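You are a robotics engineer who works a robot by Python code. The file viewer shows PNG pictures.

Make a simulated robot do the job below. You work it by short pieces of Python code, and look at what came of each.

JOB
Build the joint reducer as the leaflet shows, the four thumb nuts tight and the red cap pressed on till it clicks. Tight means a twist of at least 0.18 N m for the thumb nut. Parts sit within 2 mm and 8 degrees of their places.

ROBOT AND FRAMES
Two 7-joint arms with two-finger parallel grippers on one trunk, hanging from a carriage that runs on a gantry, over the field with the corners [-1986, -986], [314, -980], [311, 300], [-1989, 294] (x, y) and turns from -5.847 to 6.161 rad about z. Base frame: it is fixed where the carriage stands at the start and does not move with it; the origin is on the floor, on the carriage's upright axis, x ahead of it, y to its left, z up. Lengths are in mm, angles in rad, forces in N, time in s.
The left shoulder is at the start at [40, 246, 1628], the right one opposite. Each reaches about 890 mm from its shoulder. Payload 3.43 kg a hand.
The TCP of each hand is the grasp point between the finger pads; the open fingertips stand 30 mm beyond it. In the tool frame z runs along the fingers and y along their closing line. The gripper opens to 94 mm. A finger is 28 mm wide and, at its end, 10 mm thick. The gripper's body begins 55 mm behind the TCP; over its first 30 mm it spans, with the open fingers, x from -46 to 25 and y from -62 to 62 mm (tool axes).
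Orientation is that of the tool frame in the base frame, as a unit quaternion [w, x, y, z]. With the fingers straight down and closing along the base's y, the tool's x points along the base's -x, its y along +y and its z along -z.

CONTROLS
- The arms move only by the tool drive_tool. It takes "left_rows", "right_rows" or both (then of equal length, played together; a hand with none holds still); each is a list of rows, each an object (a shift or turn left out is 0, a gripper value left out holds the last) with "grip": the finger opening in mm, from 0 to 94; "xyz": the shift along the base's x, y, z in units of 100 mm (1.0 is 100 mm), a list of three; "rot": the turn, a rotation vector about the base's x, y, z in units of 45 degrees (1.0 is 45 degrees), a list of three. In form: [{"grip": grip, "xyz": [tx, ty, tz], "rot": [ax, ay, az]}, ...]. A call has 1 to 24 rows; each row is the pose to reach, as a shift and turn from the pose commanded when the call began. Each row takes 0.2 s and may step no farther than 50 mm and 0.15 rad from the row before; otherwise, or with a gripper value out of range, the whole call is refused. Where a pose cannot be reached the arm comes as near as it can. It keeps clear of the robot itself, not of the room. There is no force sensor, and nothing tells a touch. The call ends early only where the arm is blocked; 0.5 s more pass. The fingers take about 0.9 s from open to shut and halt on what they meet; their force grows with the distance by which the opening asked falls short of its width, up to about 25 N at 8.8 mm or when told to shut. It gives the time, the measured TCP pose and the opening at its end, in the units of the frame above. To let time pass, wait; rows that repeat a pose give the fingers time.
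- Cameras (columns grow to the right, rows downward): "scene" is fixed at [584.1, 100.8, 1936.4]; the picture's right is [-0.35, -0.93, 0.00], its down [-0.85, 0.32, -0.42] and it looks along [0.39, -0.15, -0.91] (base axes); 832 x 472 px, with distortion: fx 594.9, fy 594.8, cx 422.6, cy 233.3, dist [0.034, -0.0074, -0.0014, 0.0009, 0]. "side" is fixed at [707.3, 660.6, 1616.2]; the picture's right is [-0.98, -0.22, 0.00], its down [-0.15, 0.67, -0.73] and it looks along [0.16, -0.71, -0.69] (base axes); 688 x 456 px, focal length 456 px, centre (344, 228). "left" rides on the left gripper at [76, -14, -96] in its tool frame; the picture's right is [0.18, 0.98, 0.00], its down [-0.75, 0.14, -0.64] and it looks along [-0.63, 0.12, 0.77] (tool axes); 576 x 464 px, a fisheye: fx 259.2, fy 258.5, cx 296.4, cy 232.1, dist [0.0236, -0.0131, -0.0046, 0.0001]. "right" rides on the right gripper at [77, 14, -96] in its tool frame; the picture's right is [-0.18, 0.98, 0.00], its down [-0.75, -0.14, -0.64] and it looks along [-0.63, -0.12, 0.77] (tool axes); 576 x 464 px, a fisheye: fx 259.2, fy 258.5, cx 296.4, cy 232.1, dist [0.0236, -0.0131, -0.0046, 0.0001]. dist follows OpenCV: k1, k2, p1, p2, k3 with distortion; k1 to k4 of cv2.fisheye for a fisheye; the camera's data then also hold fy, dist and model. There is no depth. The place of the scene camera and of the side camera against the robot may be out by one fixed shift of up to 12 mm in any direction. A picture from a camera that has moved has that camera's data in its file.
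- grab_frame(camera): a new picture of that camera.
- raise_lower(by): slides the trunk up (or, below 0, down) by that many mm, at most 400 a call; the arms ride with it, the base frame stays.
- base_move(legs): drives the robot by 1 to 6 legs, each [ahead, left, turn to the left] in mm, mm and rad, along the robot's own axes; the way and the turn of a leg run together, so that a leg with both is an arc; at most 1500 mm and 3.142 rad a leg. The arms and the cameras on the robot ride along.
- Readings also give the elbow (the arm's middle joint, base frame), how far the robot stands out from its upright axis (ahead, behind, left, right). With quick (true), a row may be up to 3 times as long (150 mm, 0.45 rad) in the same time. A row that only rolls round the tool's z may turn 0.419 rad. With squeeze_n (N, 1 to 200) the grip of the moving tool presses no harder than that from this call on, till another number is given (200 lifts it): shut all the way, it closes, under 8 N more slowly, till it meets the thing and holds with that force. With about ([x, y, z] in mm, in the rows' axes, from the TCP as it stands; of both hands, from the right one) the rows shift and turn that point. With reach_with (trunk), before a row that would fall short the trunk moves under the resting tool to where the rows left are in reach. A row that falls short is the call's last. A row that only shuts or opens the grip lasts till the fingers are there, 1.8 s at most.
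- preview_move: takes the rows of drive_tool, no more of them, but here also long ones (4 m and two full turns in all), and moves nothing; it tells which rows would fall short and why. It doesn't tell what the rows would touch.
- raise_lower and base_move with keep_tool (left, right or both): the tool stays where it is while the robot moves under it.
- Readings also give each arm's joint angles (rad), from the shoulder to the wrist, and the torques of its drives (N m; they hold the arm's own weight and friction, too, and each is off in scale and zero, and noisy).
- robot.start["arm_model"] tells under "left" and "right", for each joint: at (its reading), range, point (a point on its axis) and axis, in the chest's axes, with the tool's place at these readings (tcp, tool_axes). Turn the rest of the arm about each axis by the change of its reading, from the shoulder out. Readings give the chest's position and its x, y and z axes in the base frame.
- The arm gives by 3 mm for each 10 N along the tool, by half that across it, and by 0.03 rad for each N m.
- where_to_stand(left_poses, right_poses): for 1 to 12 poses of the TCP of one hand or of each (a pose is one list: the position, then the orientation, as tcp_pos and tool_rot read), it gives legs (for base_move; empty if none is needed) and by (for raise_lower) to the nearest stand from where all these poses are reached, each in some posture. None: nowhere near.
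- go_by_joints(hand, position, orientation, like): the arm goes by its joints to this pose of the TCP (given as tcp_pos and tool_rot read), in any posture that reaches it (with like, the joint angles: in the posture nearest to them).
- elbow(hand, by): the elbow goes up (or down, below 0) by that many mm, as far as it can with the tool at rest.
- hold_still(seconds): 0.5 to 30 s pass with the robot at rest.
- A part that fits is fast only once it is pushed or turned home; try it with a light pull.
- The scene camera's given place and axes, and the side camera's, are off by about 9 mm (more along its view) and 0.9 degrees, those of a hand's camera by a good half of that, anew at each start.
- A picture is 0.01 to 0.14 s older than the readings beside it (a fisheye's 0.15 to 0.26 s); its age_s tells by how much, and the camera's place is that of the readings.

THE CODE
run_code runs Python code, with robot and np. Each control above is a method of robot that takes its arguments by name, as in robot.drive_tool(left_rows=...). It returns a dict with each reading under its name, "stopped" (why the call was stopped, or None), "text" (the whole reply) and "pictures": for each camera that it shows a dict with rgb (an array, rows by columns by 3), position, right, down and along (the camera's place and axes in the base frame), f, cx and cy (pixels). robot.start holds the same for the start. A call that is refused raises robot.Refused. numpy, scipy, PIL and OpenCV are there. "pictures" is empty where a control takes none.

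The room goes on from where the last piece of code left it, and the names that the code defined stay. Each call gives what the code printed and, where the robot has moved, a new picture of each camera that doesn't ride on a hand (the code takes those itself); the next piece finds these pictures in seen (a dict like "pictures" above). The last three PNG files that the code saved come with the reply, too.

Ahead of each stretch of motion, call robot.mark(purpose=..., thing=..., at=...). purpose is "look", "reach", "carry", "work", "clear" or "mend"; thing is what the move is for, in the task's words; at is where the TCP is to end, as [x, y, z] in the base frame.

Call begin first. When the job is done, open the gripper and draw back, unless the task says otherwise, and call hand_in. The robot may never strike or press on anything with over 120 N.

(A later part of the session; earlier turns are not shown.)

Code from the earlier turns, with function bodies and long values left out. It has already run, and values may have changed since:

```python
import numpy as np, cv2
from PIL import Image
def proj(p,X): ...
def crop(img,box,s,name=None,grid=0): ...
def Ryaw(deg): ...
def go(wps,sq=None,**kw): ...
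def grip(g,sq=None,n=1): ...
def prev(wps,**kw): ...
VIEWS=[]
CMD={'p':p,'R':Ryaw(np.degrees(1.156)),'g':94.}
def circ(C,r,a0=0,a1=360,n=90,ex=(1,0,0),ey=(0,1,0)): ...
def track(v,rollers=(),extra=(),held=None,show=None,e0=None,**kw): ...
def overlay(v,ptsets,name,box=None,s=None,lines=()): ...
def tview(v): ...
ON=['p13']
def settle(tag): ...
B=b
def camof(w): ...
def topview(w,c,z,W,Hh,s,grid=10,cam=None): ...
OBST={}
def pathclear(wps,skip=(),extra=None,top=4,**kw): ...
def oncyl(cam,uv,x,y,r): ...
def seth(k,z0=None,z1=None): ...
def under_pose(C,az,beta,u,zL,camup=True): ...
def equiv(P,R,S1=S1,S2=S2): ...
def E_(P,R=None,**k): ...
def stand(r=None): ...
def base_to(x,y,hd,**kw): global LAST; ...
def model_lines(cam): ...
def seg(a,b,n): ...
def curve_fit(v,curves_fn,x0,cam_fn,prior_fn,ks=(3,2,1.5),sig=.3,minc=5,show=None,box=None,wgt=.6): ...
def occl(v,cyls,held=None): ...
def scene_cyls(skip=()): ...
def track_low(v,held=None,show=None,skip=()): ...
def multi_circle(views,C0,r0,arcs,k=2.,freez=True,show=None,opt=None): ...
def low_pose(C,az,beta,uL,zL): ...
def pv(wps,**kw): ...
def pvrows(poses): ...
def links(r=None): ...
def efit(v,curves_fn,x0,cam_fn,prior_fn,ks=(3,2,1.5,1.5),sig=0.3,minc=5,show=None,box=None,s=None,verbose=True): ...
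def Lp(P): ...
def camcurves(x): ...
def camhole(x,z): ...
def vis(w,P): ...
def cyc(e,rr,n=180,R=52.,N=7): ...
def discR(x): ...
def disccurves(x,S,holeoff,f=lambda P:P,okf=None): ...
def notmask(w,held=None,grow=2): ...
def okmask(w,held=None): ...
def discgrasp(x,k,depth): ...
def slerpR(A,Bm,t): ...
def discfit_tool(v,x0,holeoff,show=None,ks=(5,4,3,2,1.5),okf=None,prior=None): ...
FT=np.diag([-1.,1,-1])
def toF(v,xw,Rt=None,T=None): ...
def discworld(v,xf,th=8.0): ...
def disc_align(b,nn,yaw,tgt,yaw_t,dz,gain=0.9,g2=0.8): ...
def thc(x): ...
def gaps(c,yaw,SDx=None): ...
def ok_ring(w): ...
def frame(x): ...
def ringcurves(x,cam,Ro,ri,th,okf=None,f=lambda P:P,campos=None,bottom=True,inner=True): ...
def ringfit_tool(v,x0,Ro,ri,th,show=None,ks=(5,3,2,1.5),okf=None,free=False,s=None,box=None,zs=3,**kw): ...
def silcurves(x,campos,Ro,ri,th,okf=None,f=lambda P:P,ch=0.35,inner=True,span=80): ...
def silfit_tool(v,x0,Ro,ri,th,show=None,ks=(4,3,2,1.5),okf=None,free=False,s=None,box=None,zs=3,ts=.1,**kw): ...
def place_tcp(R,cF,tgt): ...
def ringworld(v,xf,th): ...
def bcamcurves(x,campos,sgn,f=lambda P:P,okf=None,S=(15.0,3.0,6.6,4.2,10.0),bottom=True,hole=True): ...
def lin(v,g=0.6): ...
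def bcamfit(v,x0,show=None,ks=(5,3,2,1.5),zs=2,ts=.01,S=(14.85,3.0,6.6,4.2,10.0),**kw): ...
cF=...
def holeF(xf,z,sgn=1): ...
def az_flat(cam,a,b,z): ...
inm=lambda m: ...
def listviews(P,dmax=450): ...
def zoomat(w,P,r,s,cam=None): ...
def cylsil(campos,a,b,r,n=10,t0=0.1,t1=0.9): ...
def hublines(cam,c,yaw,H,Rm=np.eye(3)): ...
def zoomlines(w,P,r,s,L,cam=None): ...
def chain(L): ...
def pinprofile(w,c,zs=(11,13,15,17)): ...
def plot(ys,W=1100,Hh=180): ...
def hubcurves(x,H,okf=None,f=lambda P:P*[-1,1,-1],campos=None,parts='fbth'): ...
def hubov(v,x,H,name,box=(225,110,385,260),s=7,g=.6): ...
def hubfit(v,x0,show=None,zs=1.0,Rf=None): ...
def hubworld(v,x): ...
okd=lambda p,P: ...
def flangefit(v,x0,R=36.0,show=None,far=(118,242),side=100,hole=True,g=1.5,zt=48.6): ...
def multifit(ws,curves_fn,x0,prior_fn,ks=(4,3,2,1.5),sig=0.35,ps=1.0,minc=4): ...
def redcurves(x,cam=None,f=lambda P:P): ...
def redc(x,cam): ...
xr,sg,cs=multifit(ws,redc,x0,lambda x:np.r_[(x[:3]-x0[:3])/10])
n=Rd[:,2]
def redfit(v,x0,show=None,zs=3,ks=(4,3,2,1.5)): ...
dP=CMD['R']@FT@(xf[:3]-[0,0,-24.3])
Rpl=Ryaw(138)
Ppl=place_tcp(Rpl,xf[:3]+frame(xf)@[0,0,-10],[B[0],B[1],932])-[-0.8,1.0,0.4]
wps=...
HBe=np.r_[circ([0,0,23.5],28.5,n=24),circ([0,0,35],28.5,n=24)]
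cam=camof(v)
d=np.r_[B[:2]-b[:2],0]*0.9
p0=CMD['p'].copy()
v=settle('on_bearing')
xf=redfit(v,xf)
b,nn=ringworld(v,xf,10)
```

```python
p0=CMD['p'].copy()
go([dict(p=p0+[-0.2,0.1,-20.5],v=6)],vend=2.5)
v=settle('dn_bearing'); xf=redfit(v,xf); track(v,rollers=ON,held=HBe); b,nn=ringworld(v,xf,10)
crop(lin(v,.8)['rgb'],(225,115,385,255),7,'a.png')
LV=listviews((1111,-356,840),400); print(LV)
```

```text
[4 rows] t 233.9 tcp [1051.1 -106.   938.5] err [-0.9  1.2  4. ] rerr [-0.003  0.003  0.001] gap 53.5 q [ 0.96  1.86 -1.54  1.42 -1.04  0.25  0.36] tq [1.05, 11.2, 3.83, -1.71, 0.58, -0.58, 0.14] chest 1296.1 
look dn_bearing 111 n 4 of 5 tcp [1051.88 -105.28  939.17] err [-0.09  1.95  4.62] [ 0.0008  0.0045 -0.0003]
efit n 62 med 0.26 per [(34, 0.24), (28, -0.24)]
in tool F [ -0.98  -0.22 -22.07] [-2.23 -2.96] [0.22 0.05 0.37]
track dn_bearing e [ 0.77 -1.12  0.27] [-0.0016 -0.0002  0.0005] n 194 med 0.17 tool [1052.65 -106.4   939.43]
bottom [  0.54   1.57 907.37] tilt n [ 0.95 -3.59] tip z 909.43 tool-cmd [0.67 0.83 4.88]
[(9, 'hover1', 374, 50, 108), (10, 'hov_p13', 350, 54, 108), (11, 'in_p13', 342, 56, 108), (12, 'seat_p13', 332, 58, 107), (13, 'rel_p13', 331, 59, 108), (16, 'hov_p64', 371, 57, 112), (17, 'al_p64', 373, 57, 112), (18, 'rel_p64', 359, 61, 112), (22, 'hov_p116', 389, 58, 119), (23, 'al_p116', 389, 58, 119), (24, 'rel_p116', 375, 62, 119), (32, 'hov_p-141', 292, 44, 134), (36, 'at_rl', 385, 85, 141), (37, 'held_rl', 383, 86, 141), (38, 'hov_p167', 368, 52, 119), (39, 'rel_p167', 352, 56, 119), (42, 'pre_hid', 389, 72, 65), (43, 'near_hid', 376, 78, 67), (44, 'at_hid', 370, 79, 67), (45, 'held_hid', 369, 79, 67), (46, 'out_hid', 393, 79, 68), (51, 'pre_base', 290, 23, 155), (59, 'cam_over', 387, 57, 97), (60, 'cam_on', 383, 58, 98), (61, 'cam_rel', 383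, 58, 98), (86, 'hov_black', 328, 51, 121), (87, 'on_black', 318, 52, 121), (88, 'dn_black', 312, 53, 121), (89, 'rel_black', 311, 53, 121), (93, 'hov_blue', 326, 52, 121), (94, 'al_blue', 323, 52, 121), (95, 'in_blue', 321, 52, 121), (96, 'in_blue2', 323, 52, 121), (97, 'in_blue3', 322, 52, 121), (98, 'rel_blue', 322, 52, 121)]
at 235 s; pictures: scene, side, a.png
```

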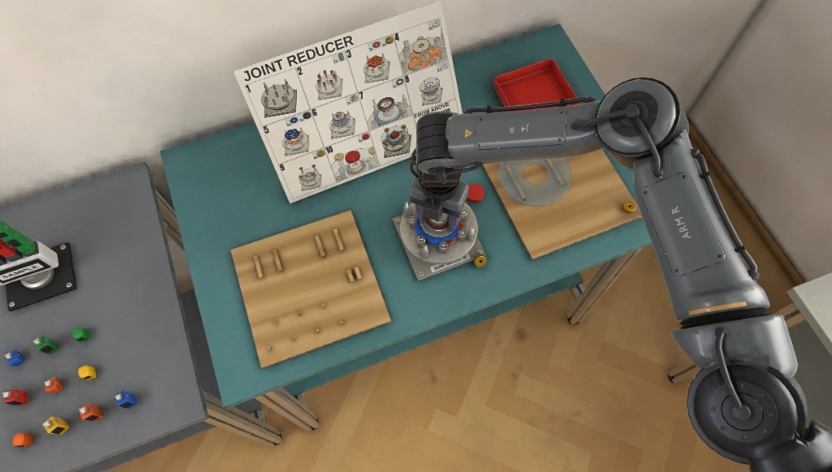

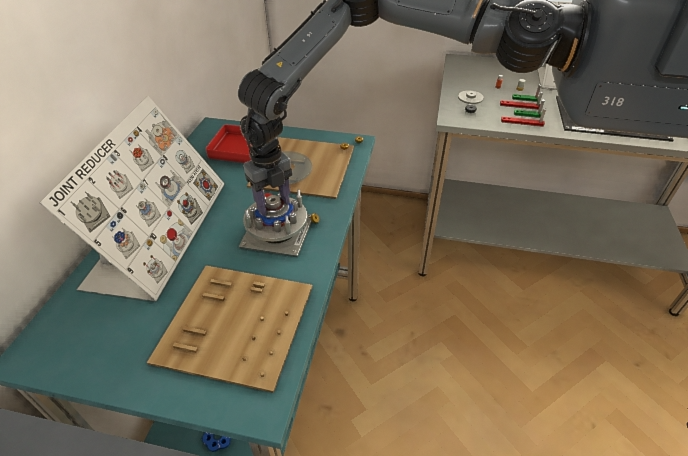

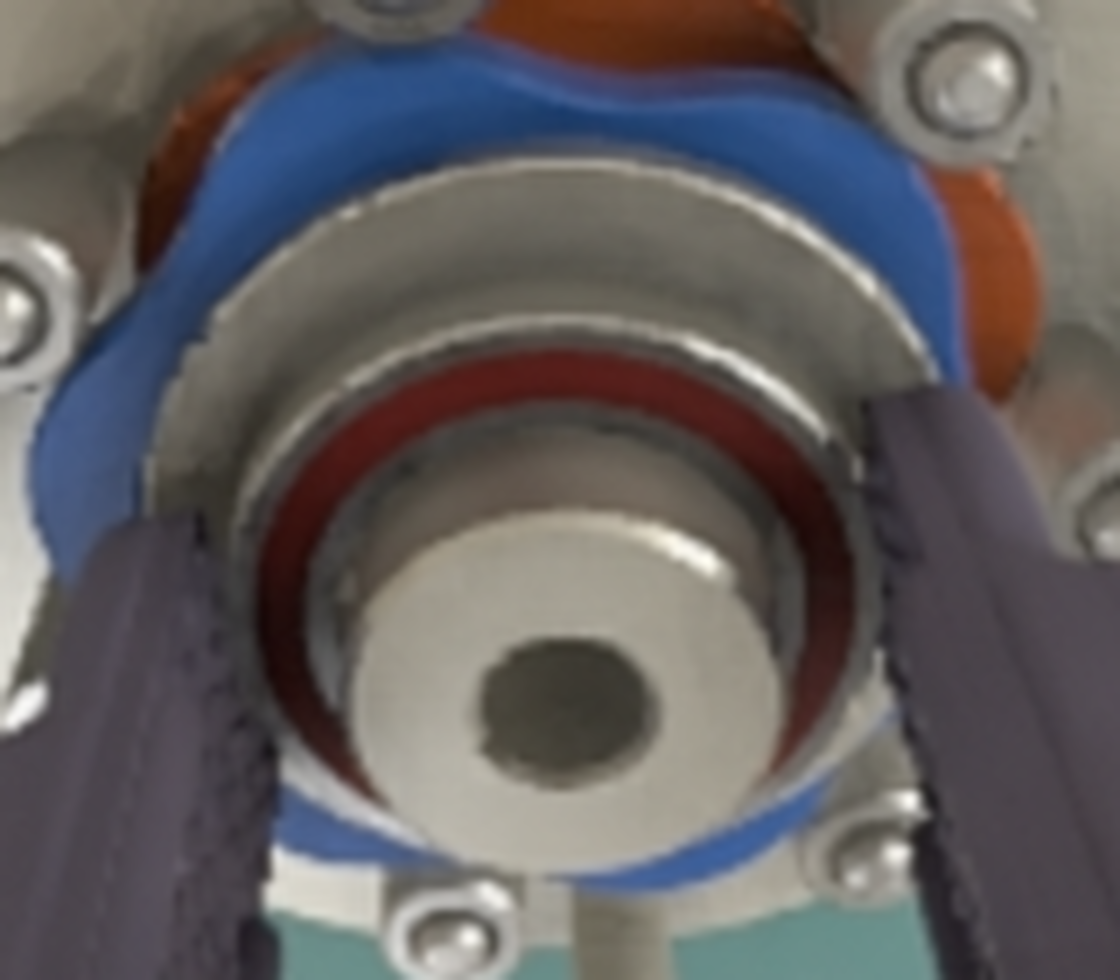

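```python
w=VIEWS[109]; tv=tview(w); x9=np.r_[-0.57,-0.12,-23.97,0,0]
a=np.degrees(np.arctan2(cF[1],cF[0]))
Tf=lambda P:(x9[:3]+P)*[-1,1,-1]
for w in (VIEWS[109],VIEWS[110],VIEWS[111]):
    x,sg=efit(w,lambda x:[(Tf(circ([0,0,-x[0]+.5],27.3,a-50,a+50,30)),dict(minc=1.2))],[10.5],lambda x:tv,lambda x:np.r_[0.],ks=(1.5,1.2),verbose=False); print(w['tag'],'thickness',x.round(2),sg.round(2))
w=VIEWS[107]; xx=redfit(w,np.r_[-2.1,-1.2,-49,0,0])
x,sg=efit(w,lambda x:[((xx[:3]+circ([0,0,-x[0]+.5],17.9,a+140,a+220,20))*[-1,1,-1],dict(minc=1.0))],[10.5],lambda x:tv,lambda x:np.r_[0.],ks=(1.5,1.2),verbose=False); print('bore',x.round(2))
# hub in this view, in the tool frame
def cv_(x):
    T=lambda P:(x[:3]+np.array(P))*[-1,1,-1]
    return [(T(circ([0,0,22.5],36,a-55,a+55,40)),dict(wts=[1,0,-1])),(T(circ([0,0,26.5],36,a+125,a+140,8)),dict(wts=[1,0,-1])),(T(circ([0,0,26.5],36,a-140,a-125,8)),dict(wts=[1,0,-1])),T(circ([0,0,49.6],7.35,0,360,36))]
x,sg=efit(lin(v,1.5),cv_,[-0.6,-0.1,-62.5],lambda x:tv,lambda x:np.r_[0.],ks=(3,2,1.5),minc=2,show='a.png',s=7); print('hub pin tips in F',x.round(2),'flange top F',x[2]+27,'world',v['T'][2]+x[2]+27)
w=VIEWS[36]; c=camof(w); Rm=frame(xr)
Image.fromarray(zoomlines(w,(940,-273,835),40,12,[proj(cs[2],xr[:3]+circ([0,0,z],r,0,360.01,60)@Rm.T) for r,z in ((27.3,0),(27.3,-10))],cam=cs[2])).save('b.png')
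```

```text
hov_bearing thickness [10.06] [0.12]
on_bearing thickness [10.03] [0.1]
dn_bearing thickness [7.94] [0.17]
efit n 120 med 0.05 per [(60, 0.02), (60, -0.03)]
in tool F [ -2.09  -1.21 -49.01] [-0.24  0.06] [0.11 0.03 0.22]
bore [11.04]
efit n 87 med 0.36 per [(40, -0.12), (6, 0.67), (5, 1.0), (36, 0.02)]
hub pin tips in F [  0.59   0.24 -62.76] flange top F -35.7624442003823 world 903.6682761104203
at 235 s; pictures: a.png, b.png
```

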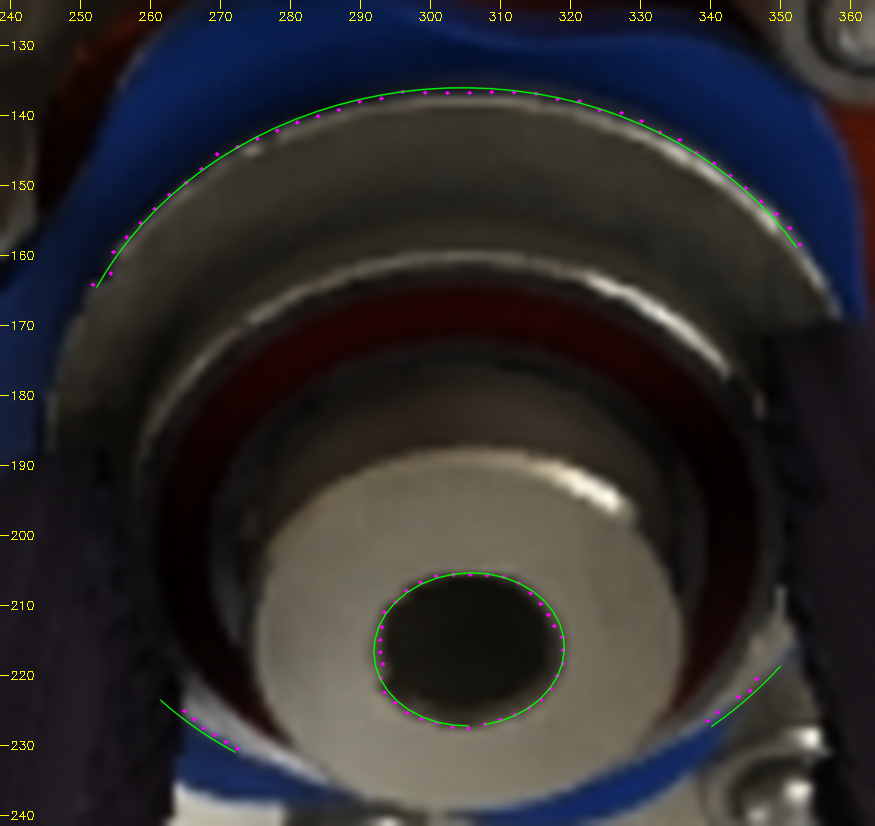

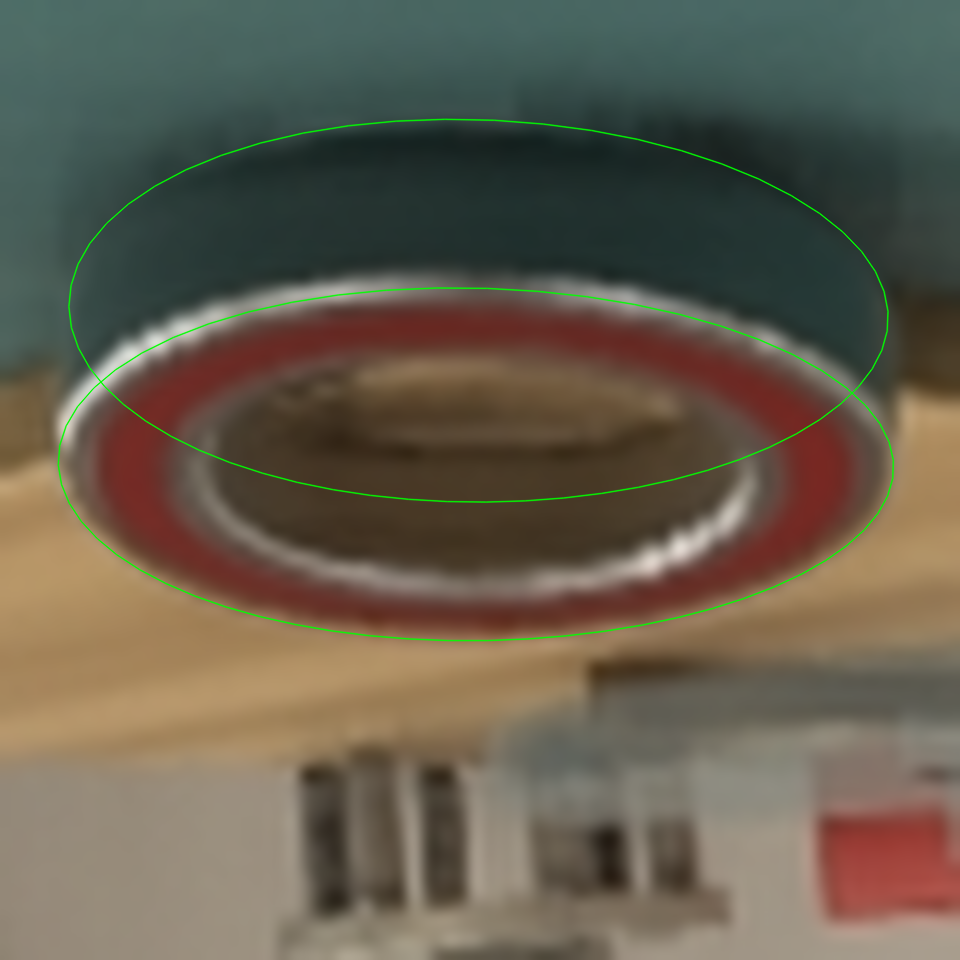

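```python
OBST['bear']=('cyl',B[0],B[1],27.5,903,914.7)
Image.fromarray(np.hstack([topview(VIEWS[i],(1111,-356),840,200,200,3.6) for i in (51,101)])).save('a.png')
Image.fromarray(np.hstack([topview(VIEWS[i],(1111,-356),840,200,200,3.6) for i in (32,60)])).save('b.png')
Image.fromarray(np.vstack([zoomat(VIEWS[36],(1111,-356,838),75,8)[400:800],zoomat(VIEWS[44],(1111,-356,838),75,8)[250:950]])).save('c.png')
```

```text
at 235 s; pictures: a.png, b.png, c.png
```

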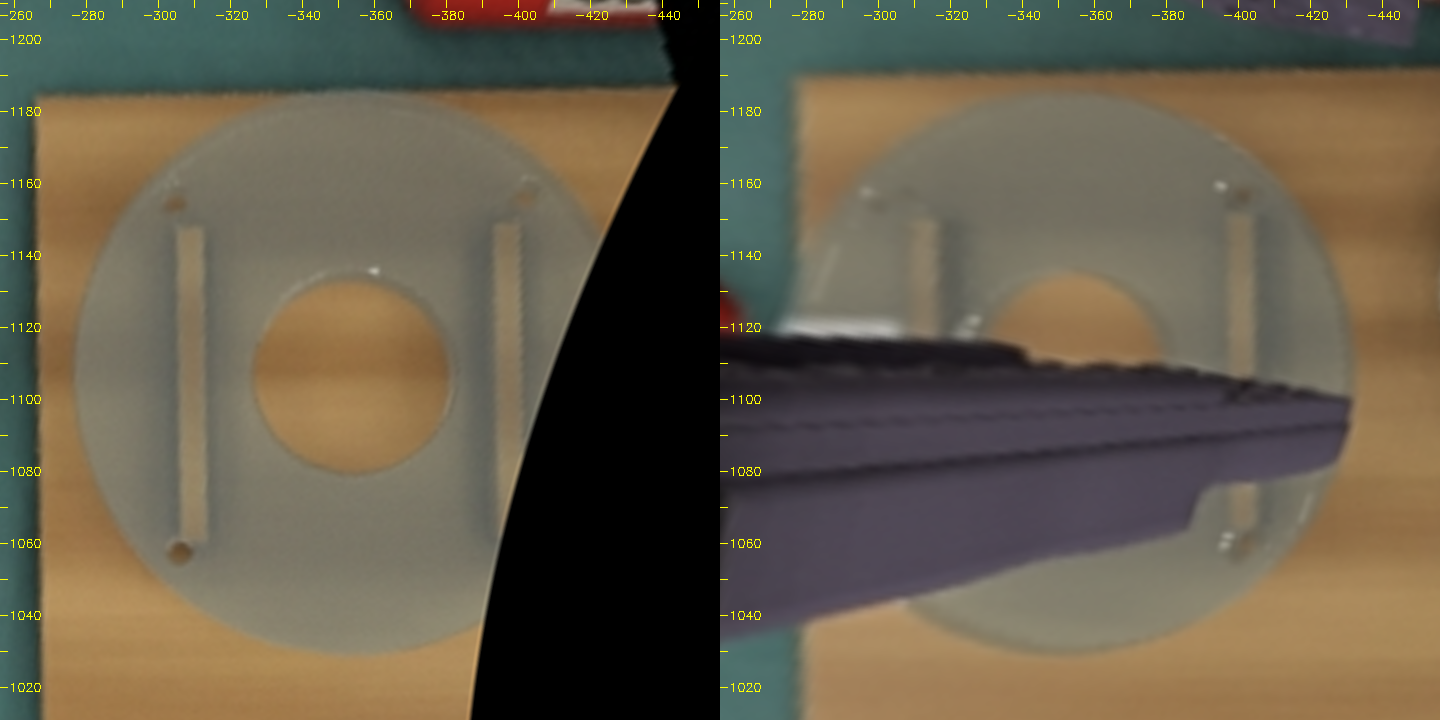

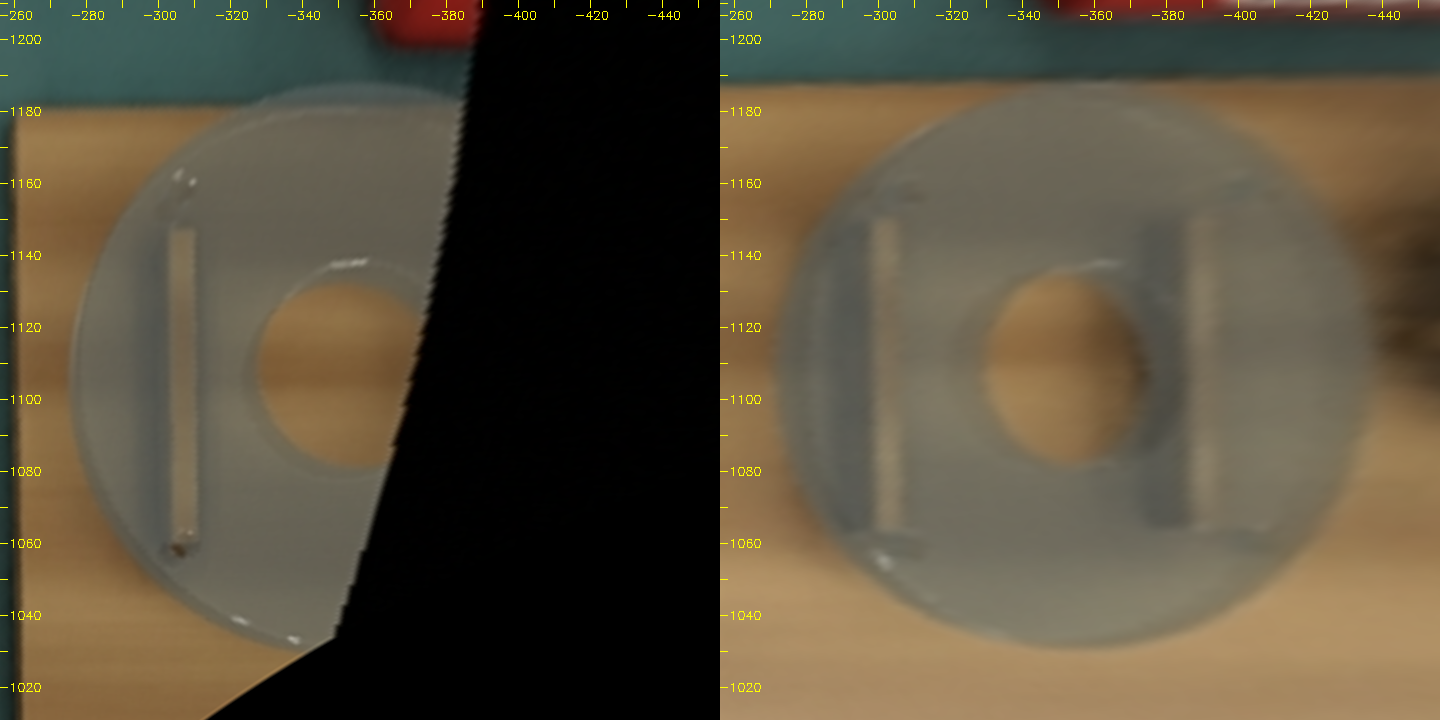

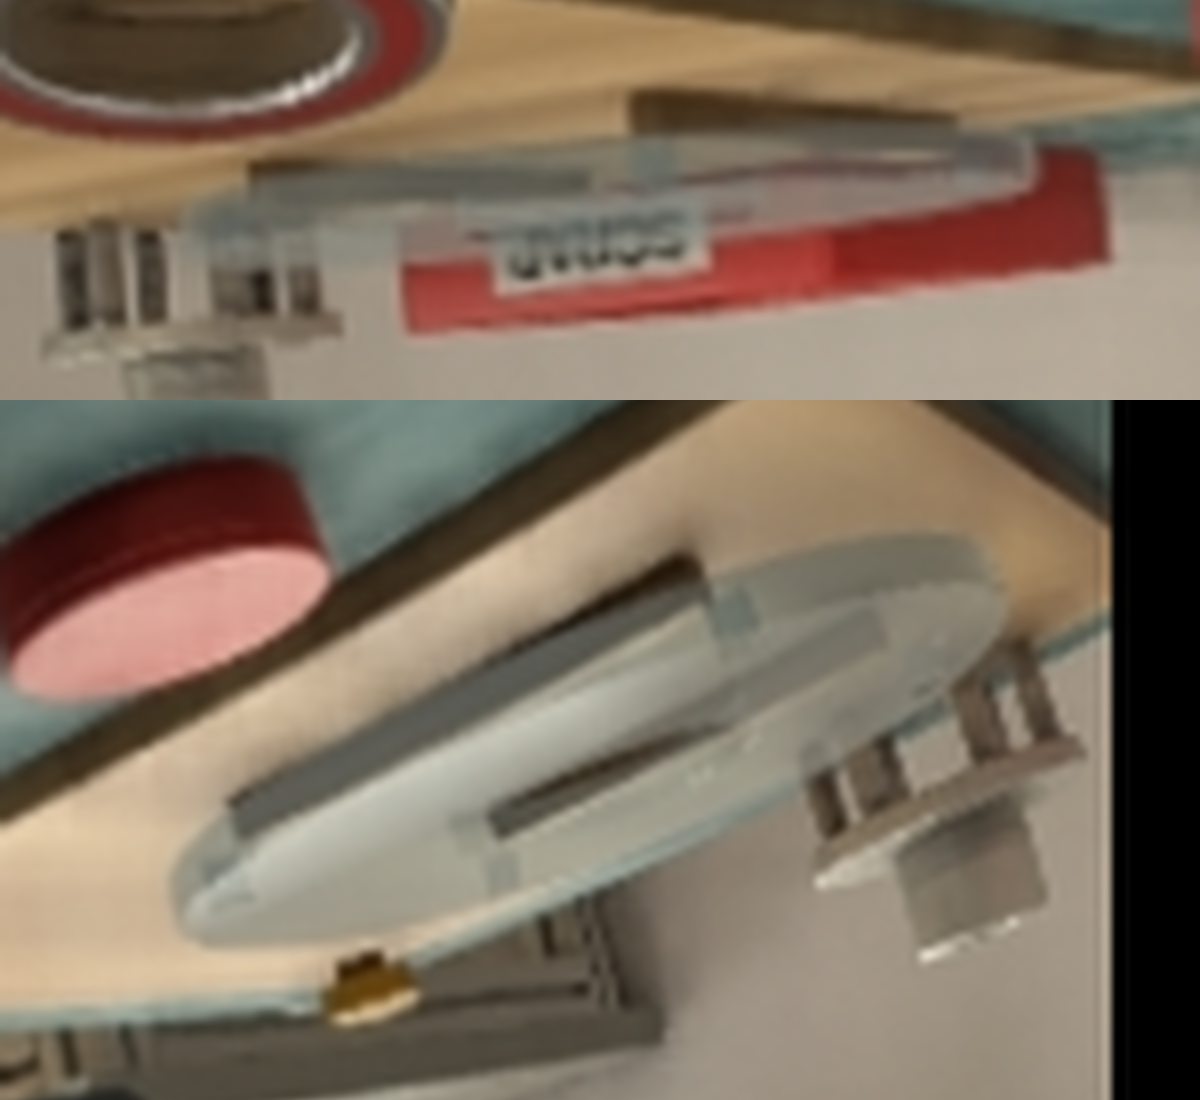

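```python
def covercurves(x,cam,f=lambda P:P,campos=None,okf=None,R=78.,ri=28.1,th=7.5):
    C=silcurves(x,cam['position'] if campos is None else campos,R,ri,th,okf=okf,f=f,ch=0.4,span=75)
    return [(P,dict(o,wts=[1,0,-1])) for P,o in C]
ws=[VIEWS[i] for i in (51,101,32,60,39,13,89,107)]
x0=np.r_[1108,-354,843,0,0,78,28.1,7.5]
xcv,sg,cs=multifit(ws,lambda x,c:covercurves(x,c,R=x[5],ri=x[6],th=x[7]),x0,lambda x:np.r_[x[3:5]/.002],minc=2)
print(xcv.round(2),sg.round(2))
ims=[]
for w,c in list(zip(ws,cs))[:4]:
    L=[proj(c,P) for P,o in covercurves(xcv,c,R=xcv[5],ri=xcv[6],th=xcv[7])]
    for a in (45,135,225,315):
        for z in (0,-xcv[7]): L.append(proj(c,circ(xcv[:3]+[69*np.cos(np.radians(a)),69*np.sin(np.radians(a)),z],3.5,0,360.01,20)))
    ims.append(zoomlines(w,xcv[:3],85,4,L,cam=c))
Image.fromarray(np.vstack([np.hstack(ims[:2]),np.hstack(ims[2:])])).save('a.png')
```

```text
multifit rms 0.58 shifts [[1.1, -0.1, -0.2], [0.5, -1.2, -0.5], [0.2, -0.0, -0.1], [-0.8, -0.2, -0.2], [0.1, -0.0, -0.0], [0.1, 0.2, 0.2], [-0.1, 0.2, 0.3], [0.8, 0.5, -0.7]]
[1107.96 -354.1   842.71    0.      0.     77.61   27.74    7.63] [0.3  0.45 0.43 0.   0.   0.15 0.09 0.14]
at 235 s; pictures: a.png
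```

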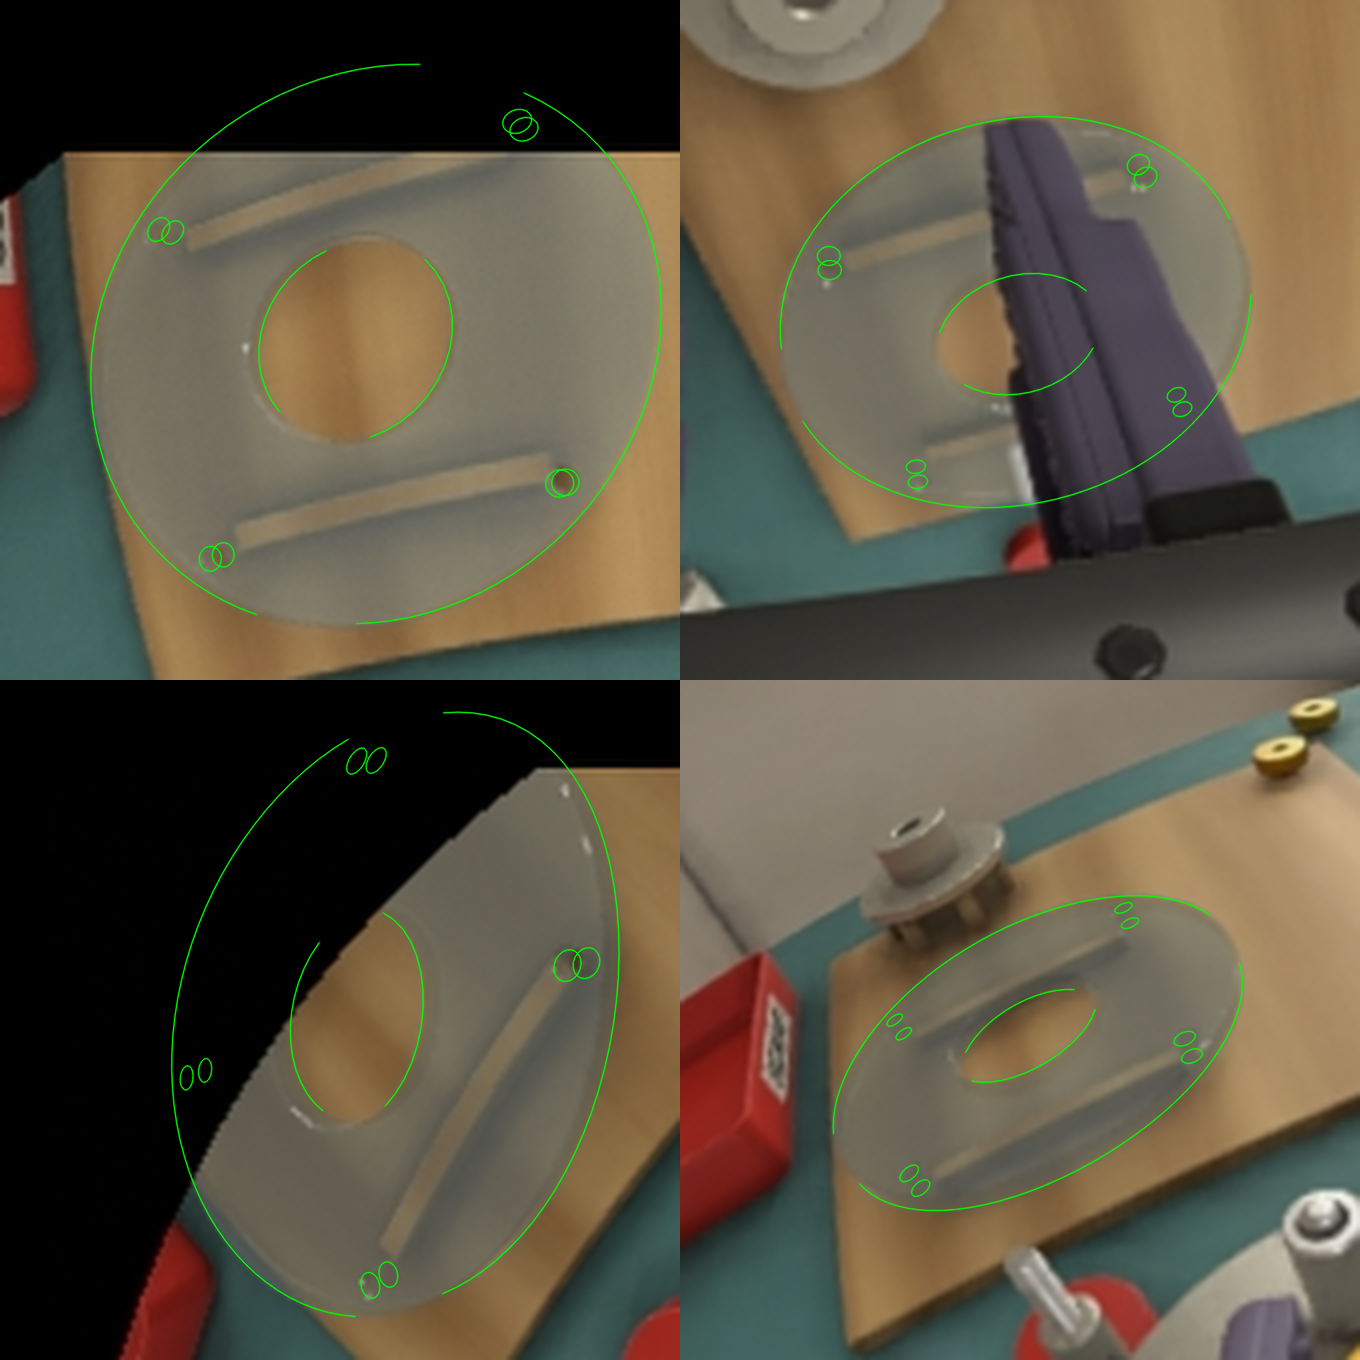

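```python
Rg=Ryaw(90); Pg=np.array([1108-51.0,-354.1,842.9-2.8+30]); Ppre=Pg+[0,0,22]
p0=CMD['p'].copy()
wps=[dict(p=p0+[0,-1,42],R=CMD['R'],g=66,r=18,v=22),dict(p=np.array([1056,-250,968.]),r=50),dict(p=Ppre+[0,0,25],R=Rg,g=66,r=15),dict(p=Ppre,R=Rg,v=22)]
robot.mark(purpose='clear',thing='bearing',at=(p0+[0,0,42]).round(1).tolist())
go([dict(p=p0+[0,0,3.5],g=66,v=4)],vend=4)
v=settle('rel_bearing'); track(v,rollers=ON,held=HBe)
crop(lin(v,.8)['rgb'],(225,115,385,255),7,'c.png')
prev(wps); print(pathclear(wps,skip=('cover',),top=4))
robot.mark(purpose='reach',thing='clear cover',at=Pg.round(1).tolist())
go(wps)
v=settle('pre_cover')
def coverfit(v,x0,show=None,ks=(4,3,2,1.5),zs=3,ts=.01,held=None,S=(77.8,27.9,8.0),okx=None,wts=[1,0,-1]):
    tv=tview(v); okm=okmask(v,held); okf=okm if okx is None else (lambda p,P:okm(p,P)&okx(p,P))
    def cv_(x):
        C=silcurves(x,cF,*S,okf=okf,f=lambda P:P*[-1,1,-1],ch=0.5,span=80)
        return [(P,dict(o,wts=wts)) for P,o in C]
    x,sg=efit(v,cv_,x0[:5],lambda x:tv,lambda x:np.r_[(x[2]-x0[2])/zs,(x[3:5]-x0[3:5])/ts],ks=ks,show=show,minc=2)
    print('in tool F',x[:3].round(2),np.degrees(x[3:5]).round(2),sg[:3].round(2)); return x
xf=coverfit(v,toF(v,np.r_[xcv[:5],0]),show='a.png'); print('world',v['tcp']+v['toolR']@FT@xf[:3])
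crop(v['rgb'],(0,0,576,464),2,'b.png')
```

```text
[1 rows] t 235.3 tcp [1051.4 -106.4  936.2] err [-0.6  0.8 -1.8] rerr [-0.003  0.003  0.001] gap 66.5 q [ 0.96  1.86 -1.54  1.42 -1.04  0.25  0.37] tq [2.17, 12.91, 6.68, -1.78, 0.24, 0.02, 0.07] chest 1295.8 
look rel_bearing 112 n 4 of 5 tcp [1051.07 -104.94  938.27] err [-0.91  2.29  0.22] [-0.0001  0.0057  0.0012]
track rel_bearing e [ 1.28 -1.39 -0.03] [-0.0012 -0.0007 -0.0005] n 191 med 0.18 tool [1052.35 -106.32  938.24]
14 rows: every row is in reach
[(5.4, 0, 'finger', 'bear'), (9.7, 0, 'finger', 'flange'), (12.7, 0, 'finger', 'p-141'), (12.7, 0, 'finger', 'p64')]
[14 rows] t 239.1 tcp [1056.4 -352.4  892.7] err [-0.6  1.7  0.6] rerr [0.    0.003 0.   ] gap 66.5 q [ 1.32  2.24 -2.11  1.4  -0.86  0.27  0.8 ] tq [-6.97, 5.52, 5.7, -2.52, 0.28, -0.1, 0.15] chest 1296.3 
look pre_cover 113 n 4 of 5 tcp [1056.21 -351.69  893.62] err [-0.79  2.41  1.52] [0.0021 0.0024 0.0007]
efit n 64 med 0.16 per [(18, 0.14), (29, -0.04), (14, 0.01), (3, -0.63)]
in tool F [ -1.37 -51.62 -50.52] [0.31 0.65] [0.06 0.06 0.12]
world [1107.71601461 -352.92126456  842.98033256]
at 240 s; pictures: scene, side, c.png, a.png, b.png
```

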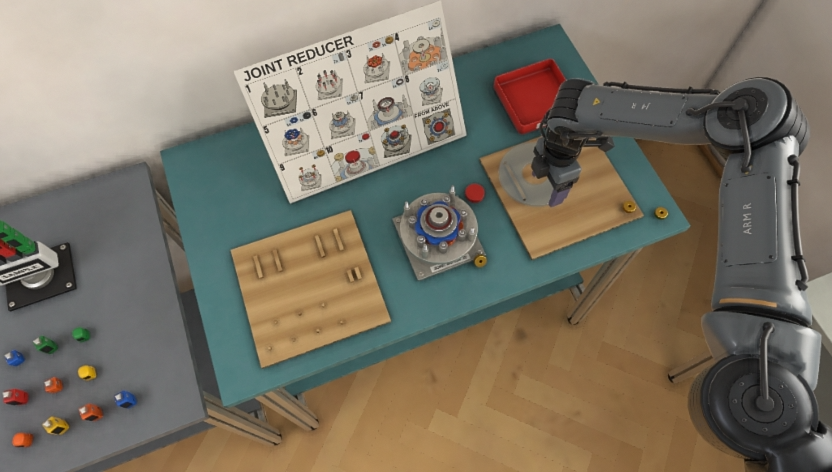

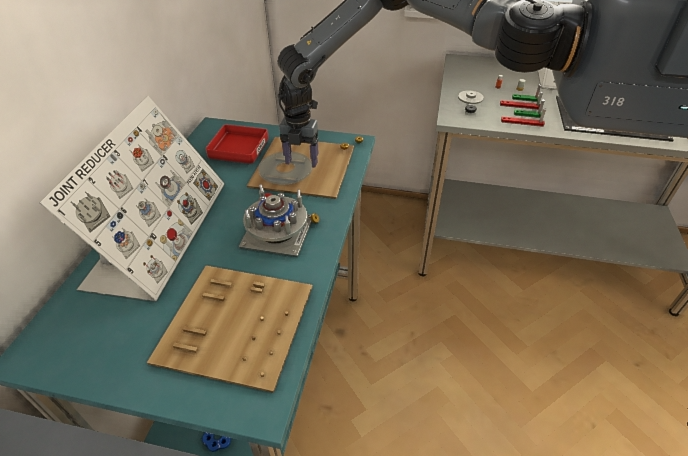

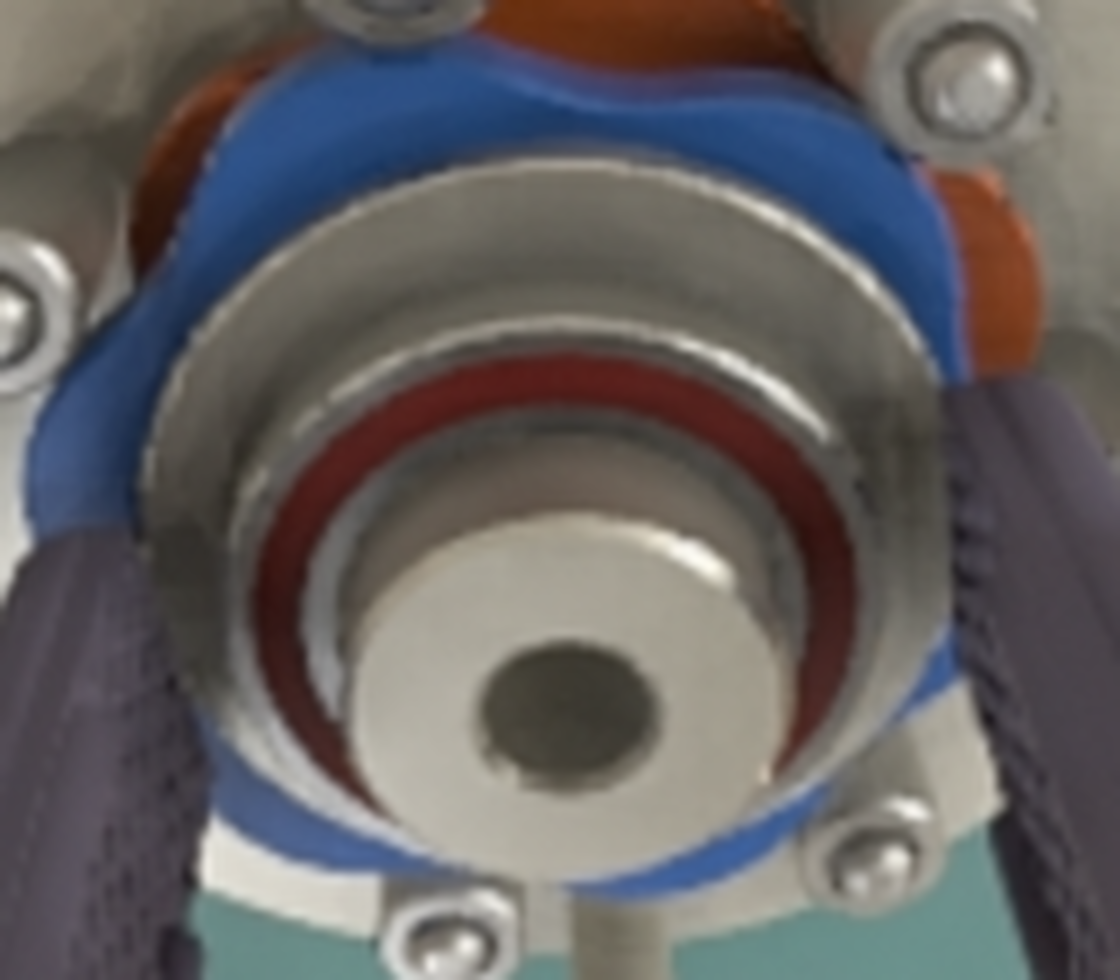

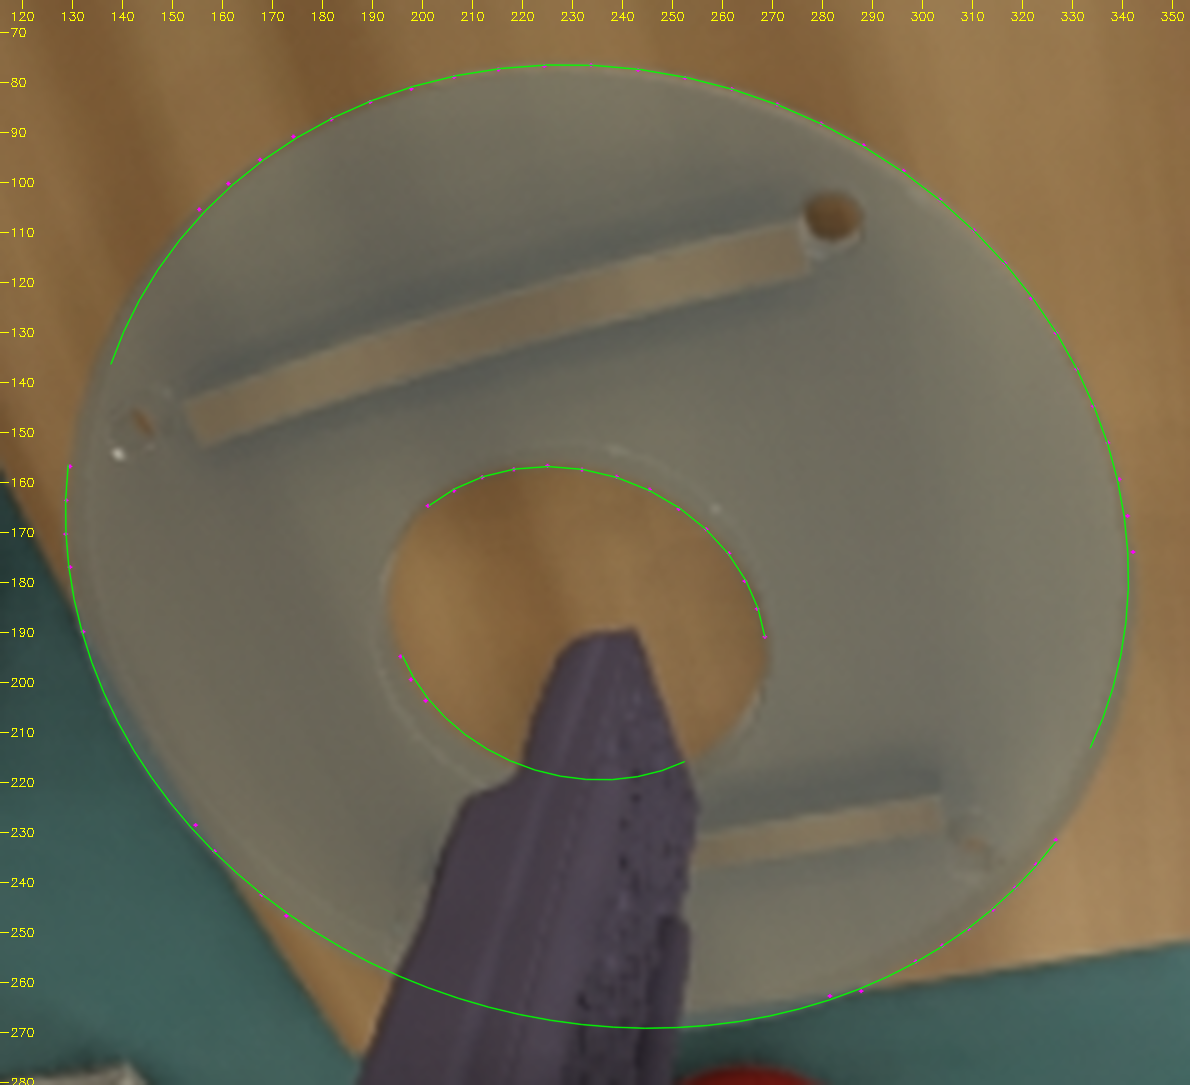

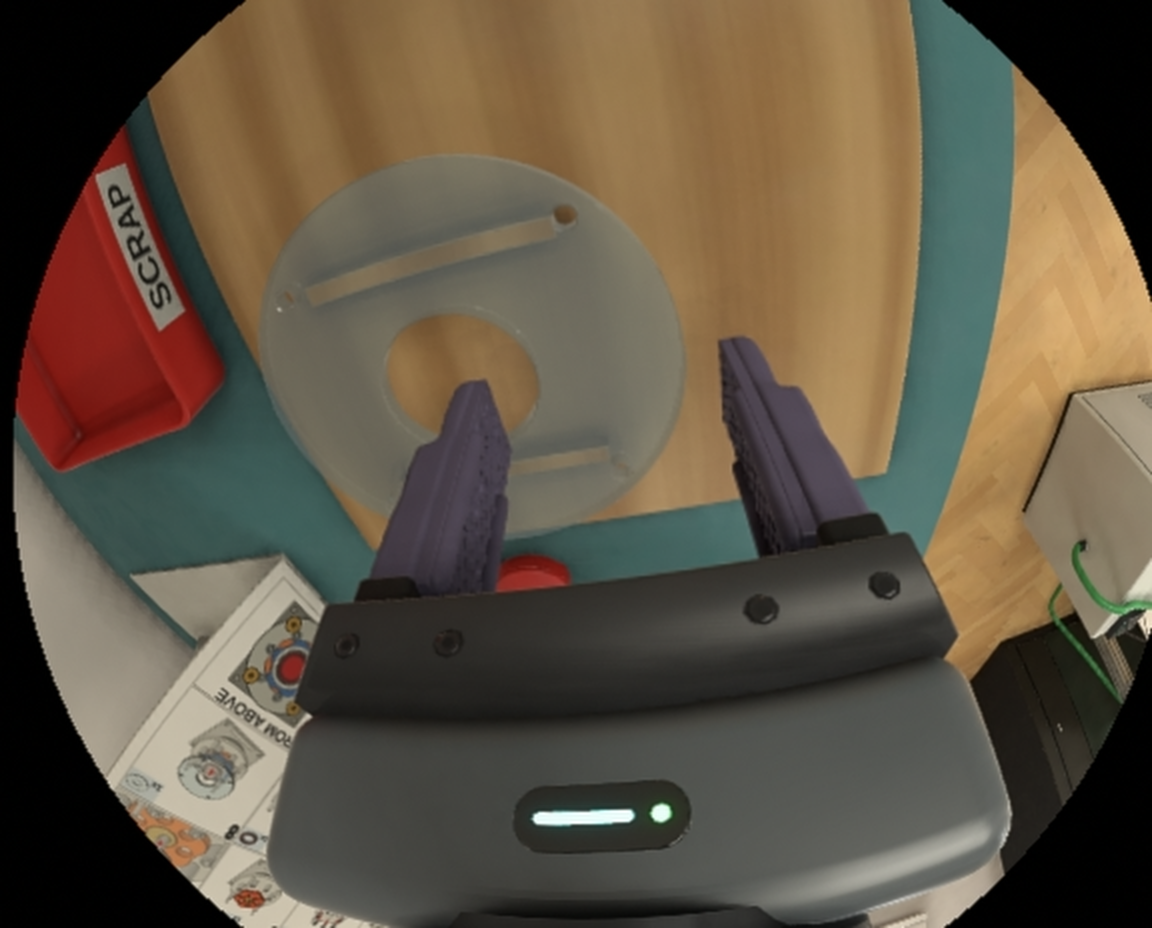

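```python
dP=CMD['R']@FT@(xf[:3]-[0,-51.0,-27.0]); print(dP)
go([dict(p=CMD['p']+dP,v=13)],vend=3)
v=settle('at_cover')
xf=coverfit(v,np.r_[0,-51,-27,0,0],show='a.png')
```

```text
[  0.6232557   -1.37066846 -23.5171832 ]
[3 rows] t 240.5 tcp [1057.6 -355.2  867.4] err [-0.   0.3 -1.2] rerr [-0.001  0.004  0.003] gap 66.5 q [ 1.38  2.2  -2.2   1.36 -0.81  0.26  0.8 ] tq [-7.25, 4.34, 5.72, -2.14, 0.23, -0.06, 0.18] chest 1296.3 
look at_cover 114 n 4 of 5 tcp [1055.53 -353.79  869.75] err [-2.09  1.68  1.17] [-0.      0.0031  0.0008]
efit n 60 med 0.18 per [(17, 0.11), (28, 0.02), (13, -0.12), (2, -0.39)]
in tool F [  0.31 -51.58 -25.38] [0.  0.6] [0.05 0.05 0.1 ]
at 241 s; pictures: scene, side, a.png
```

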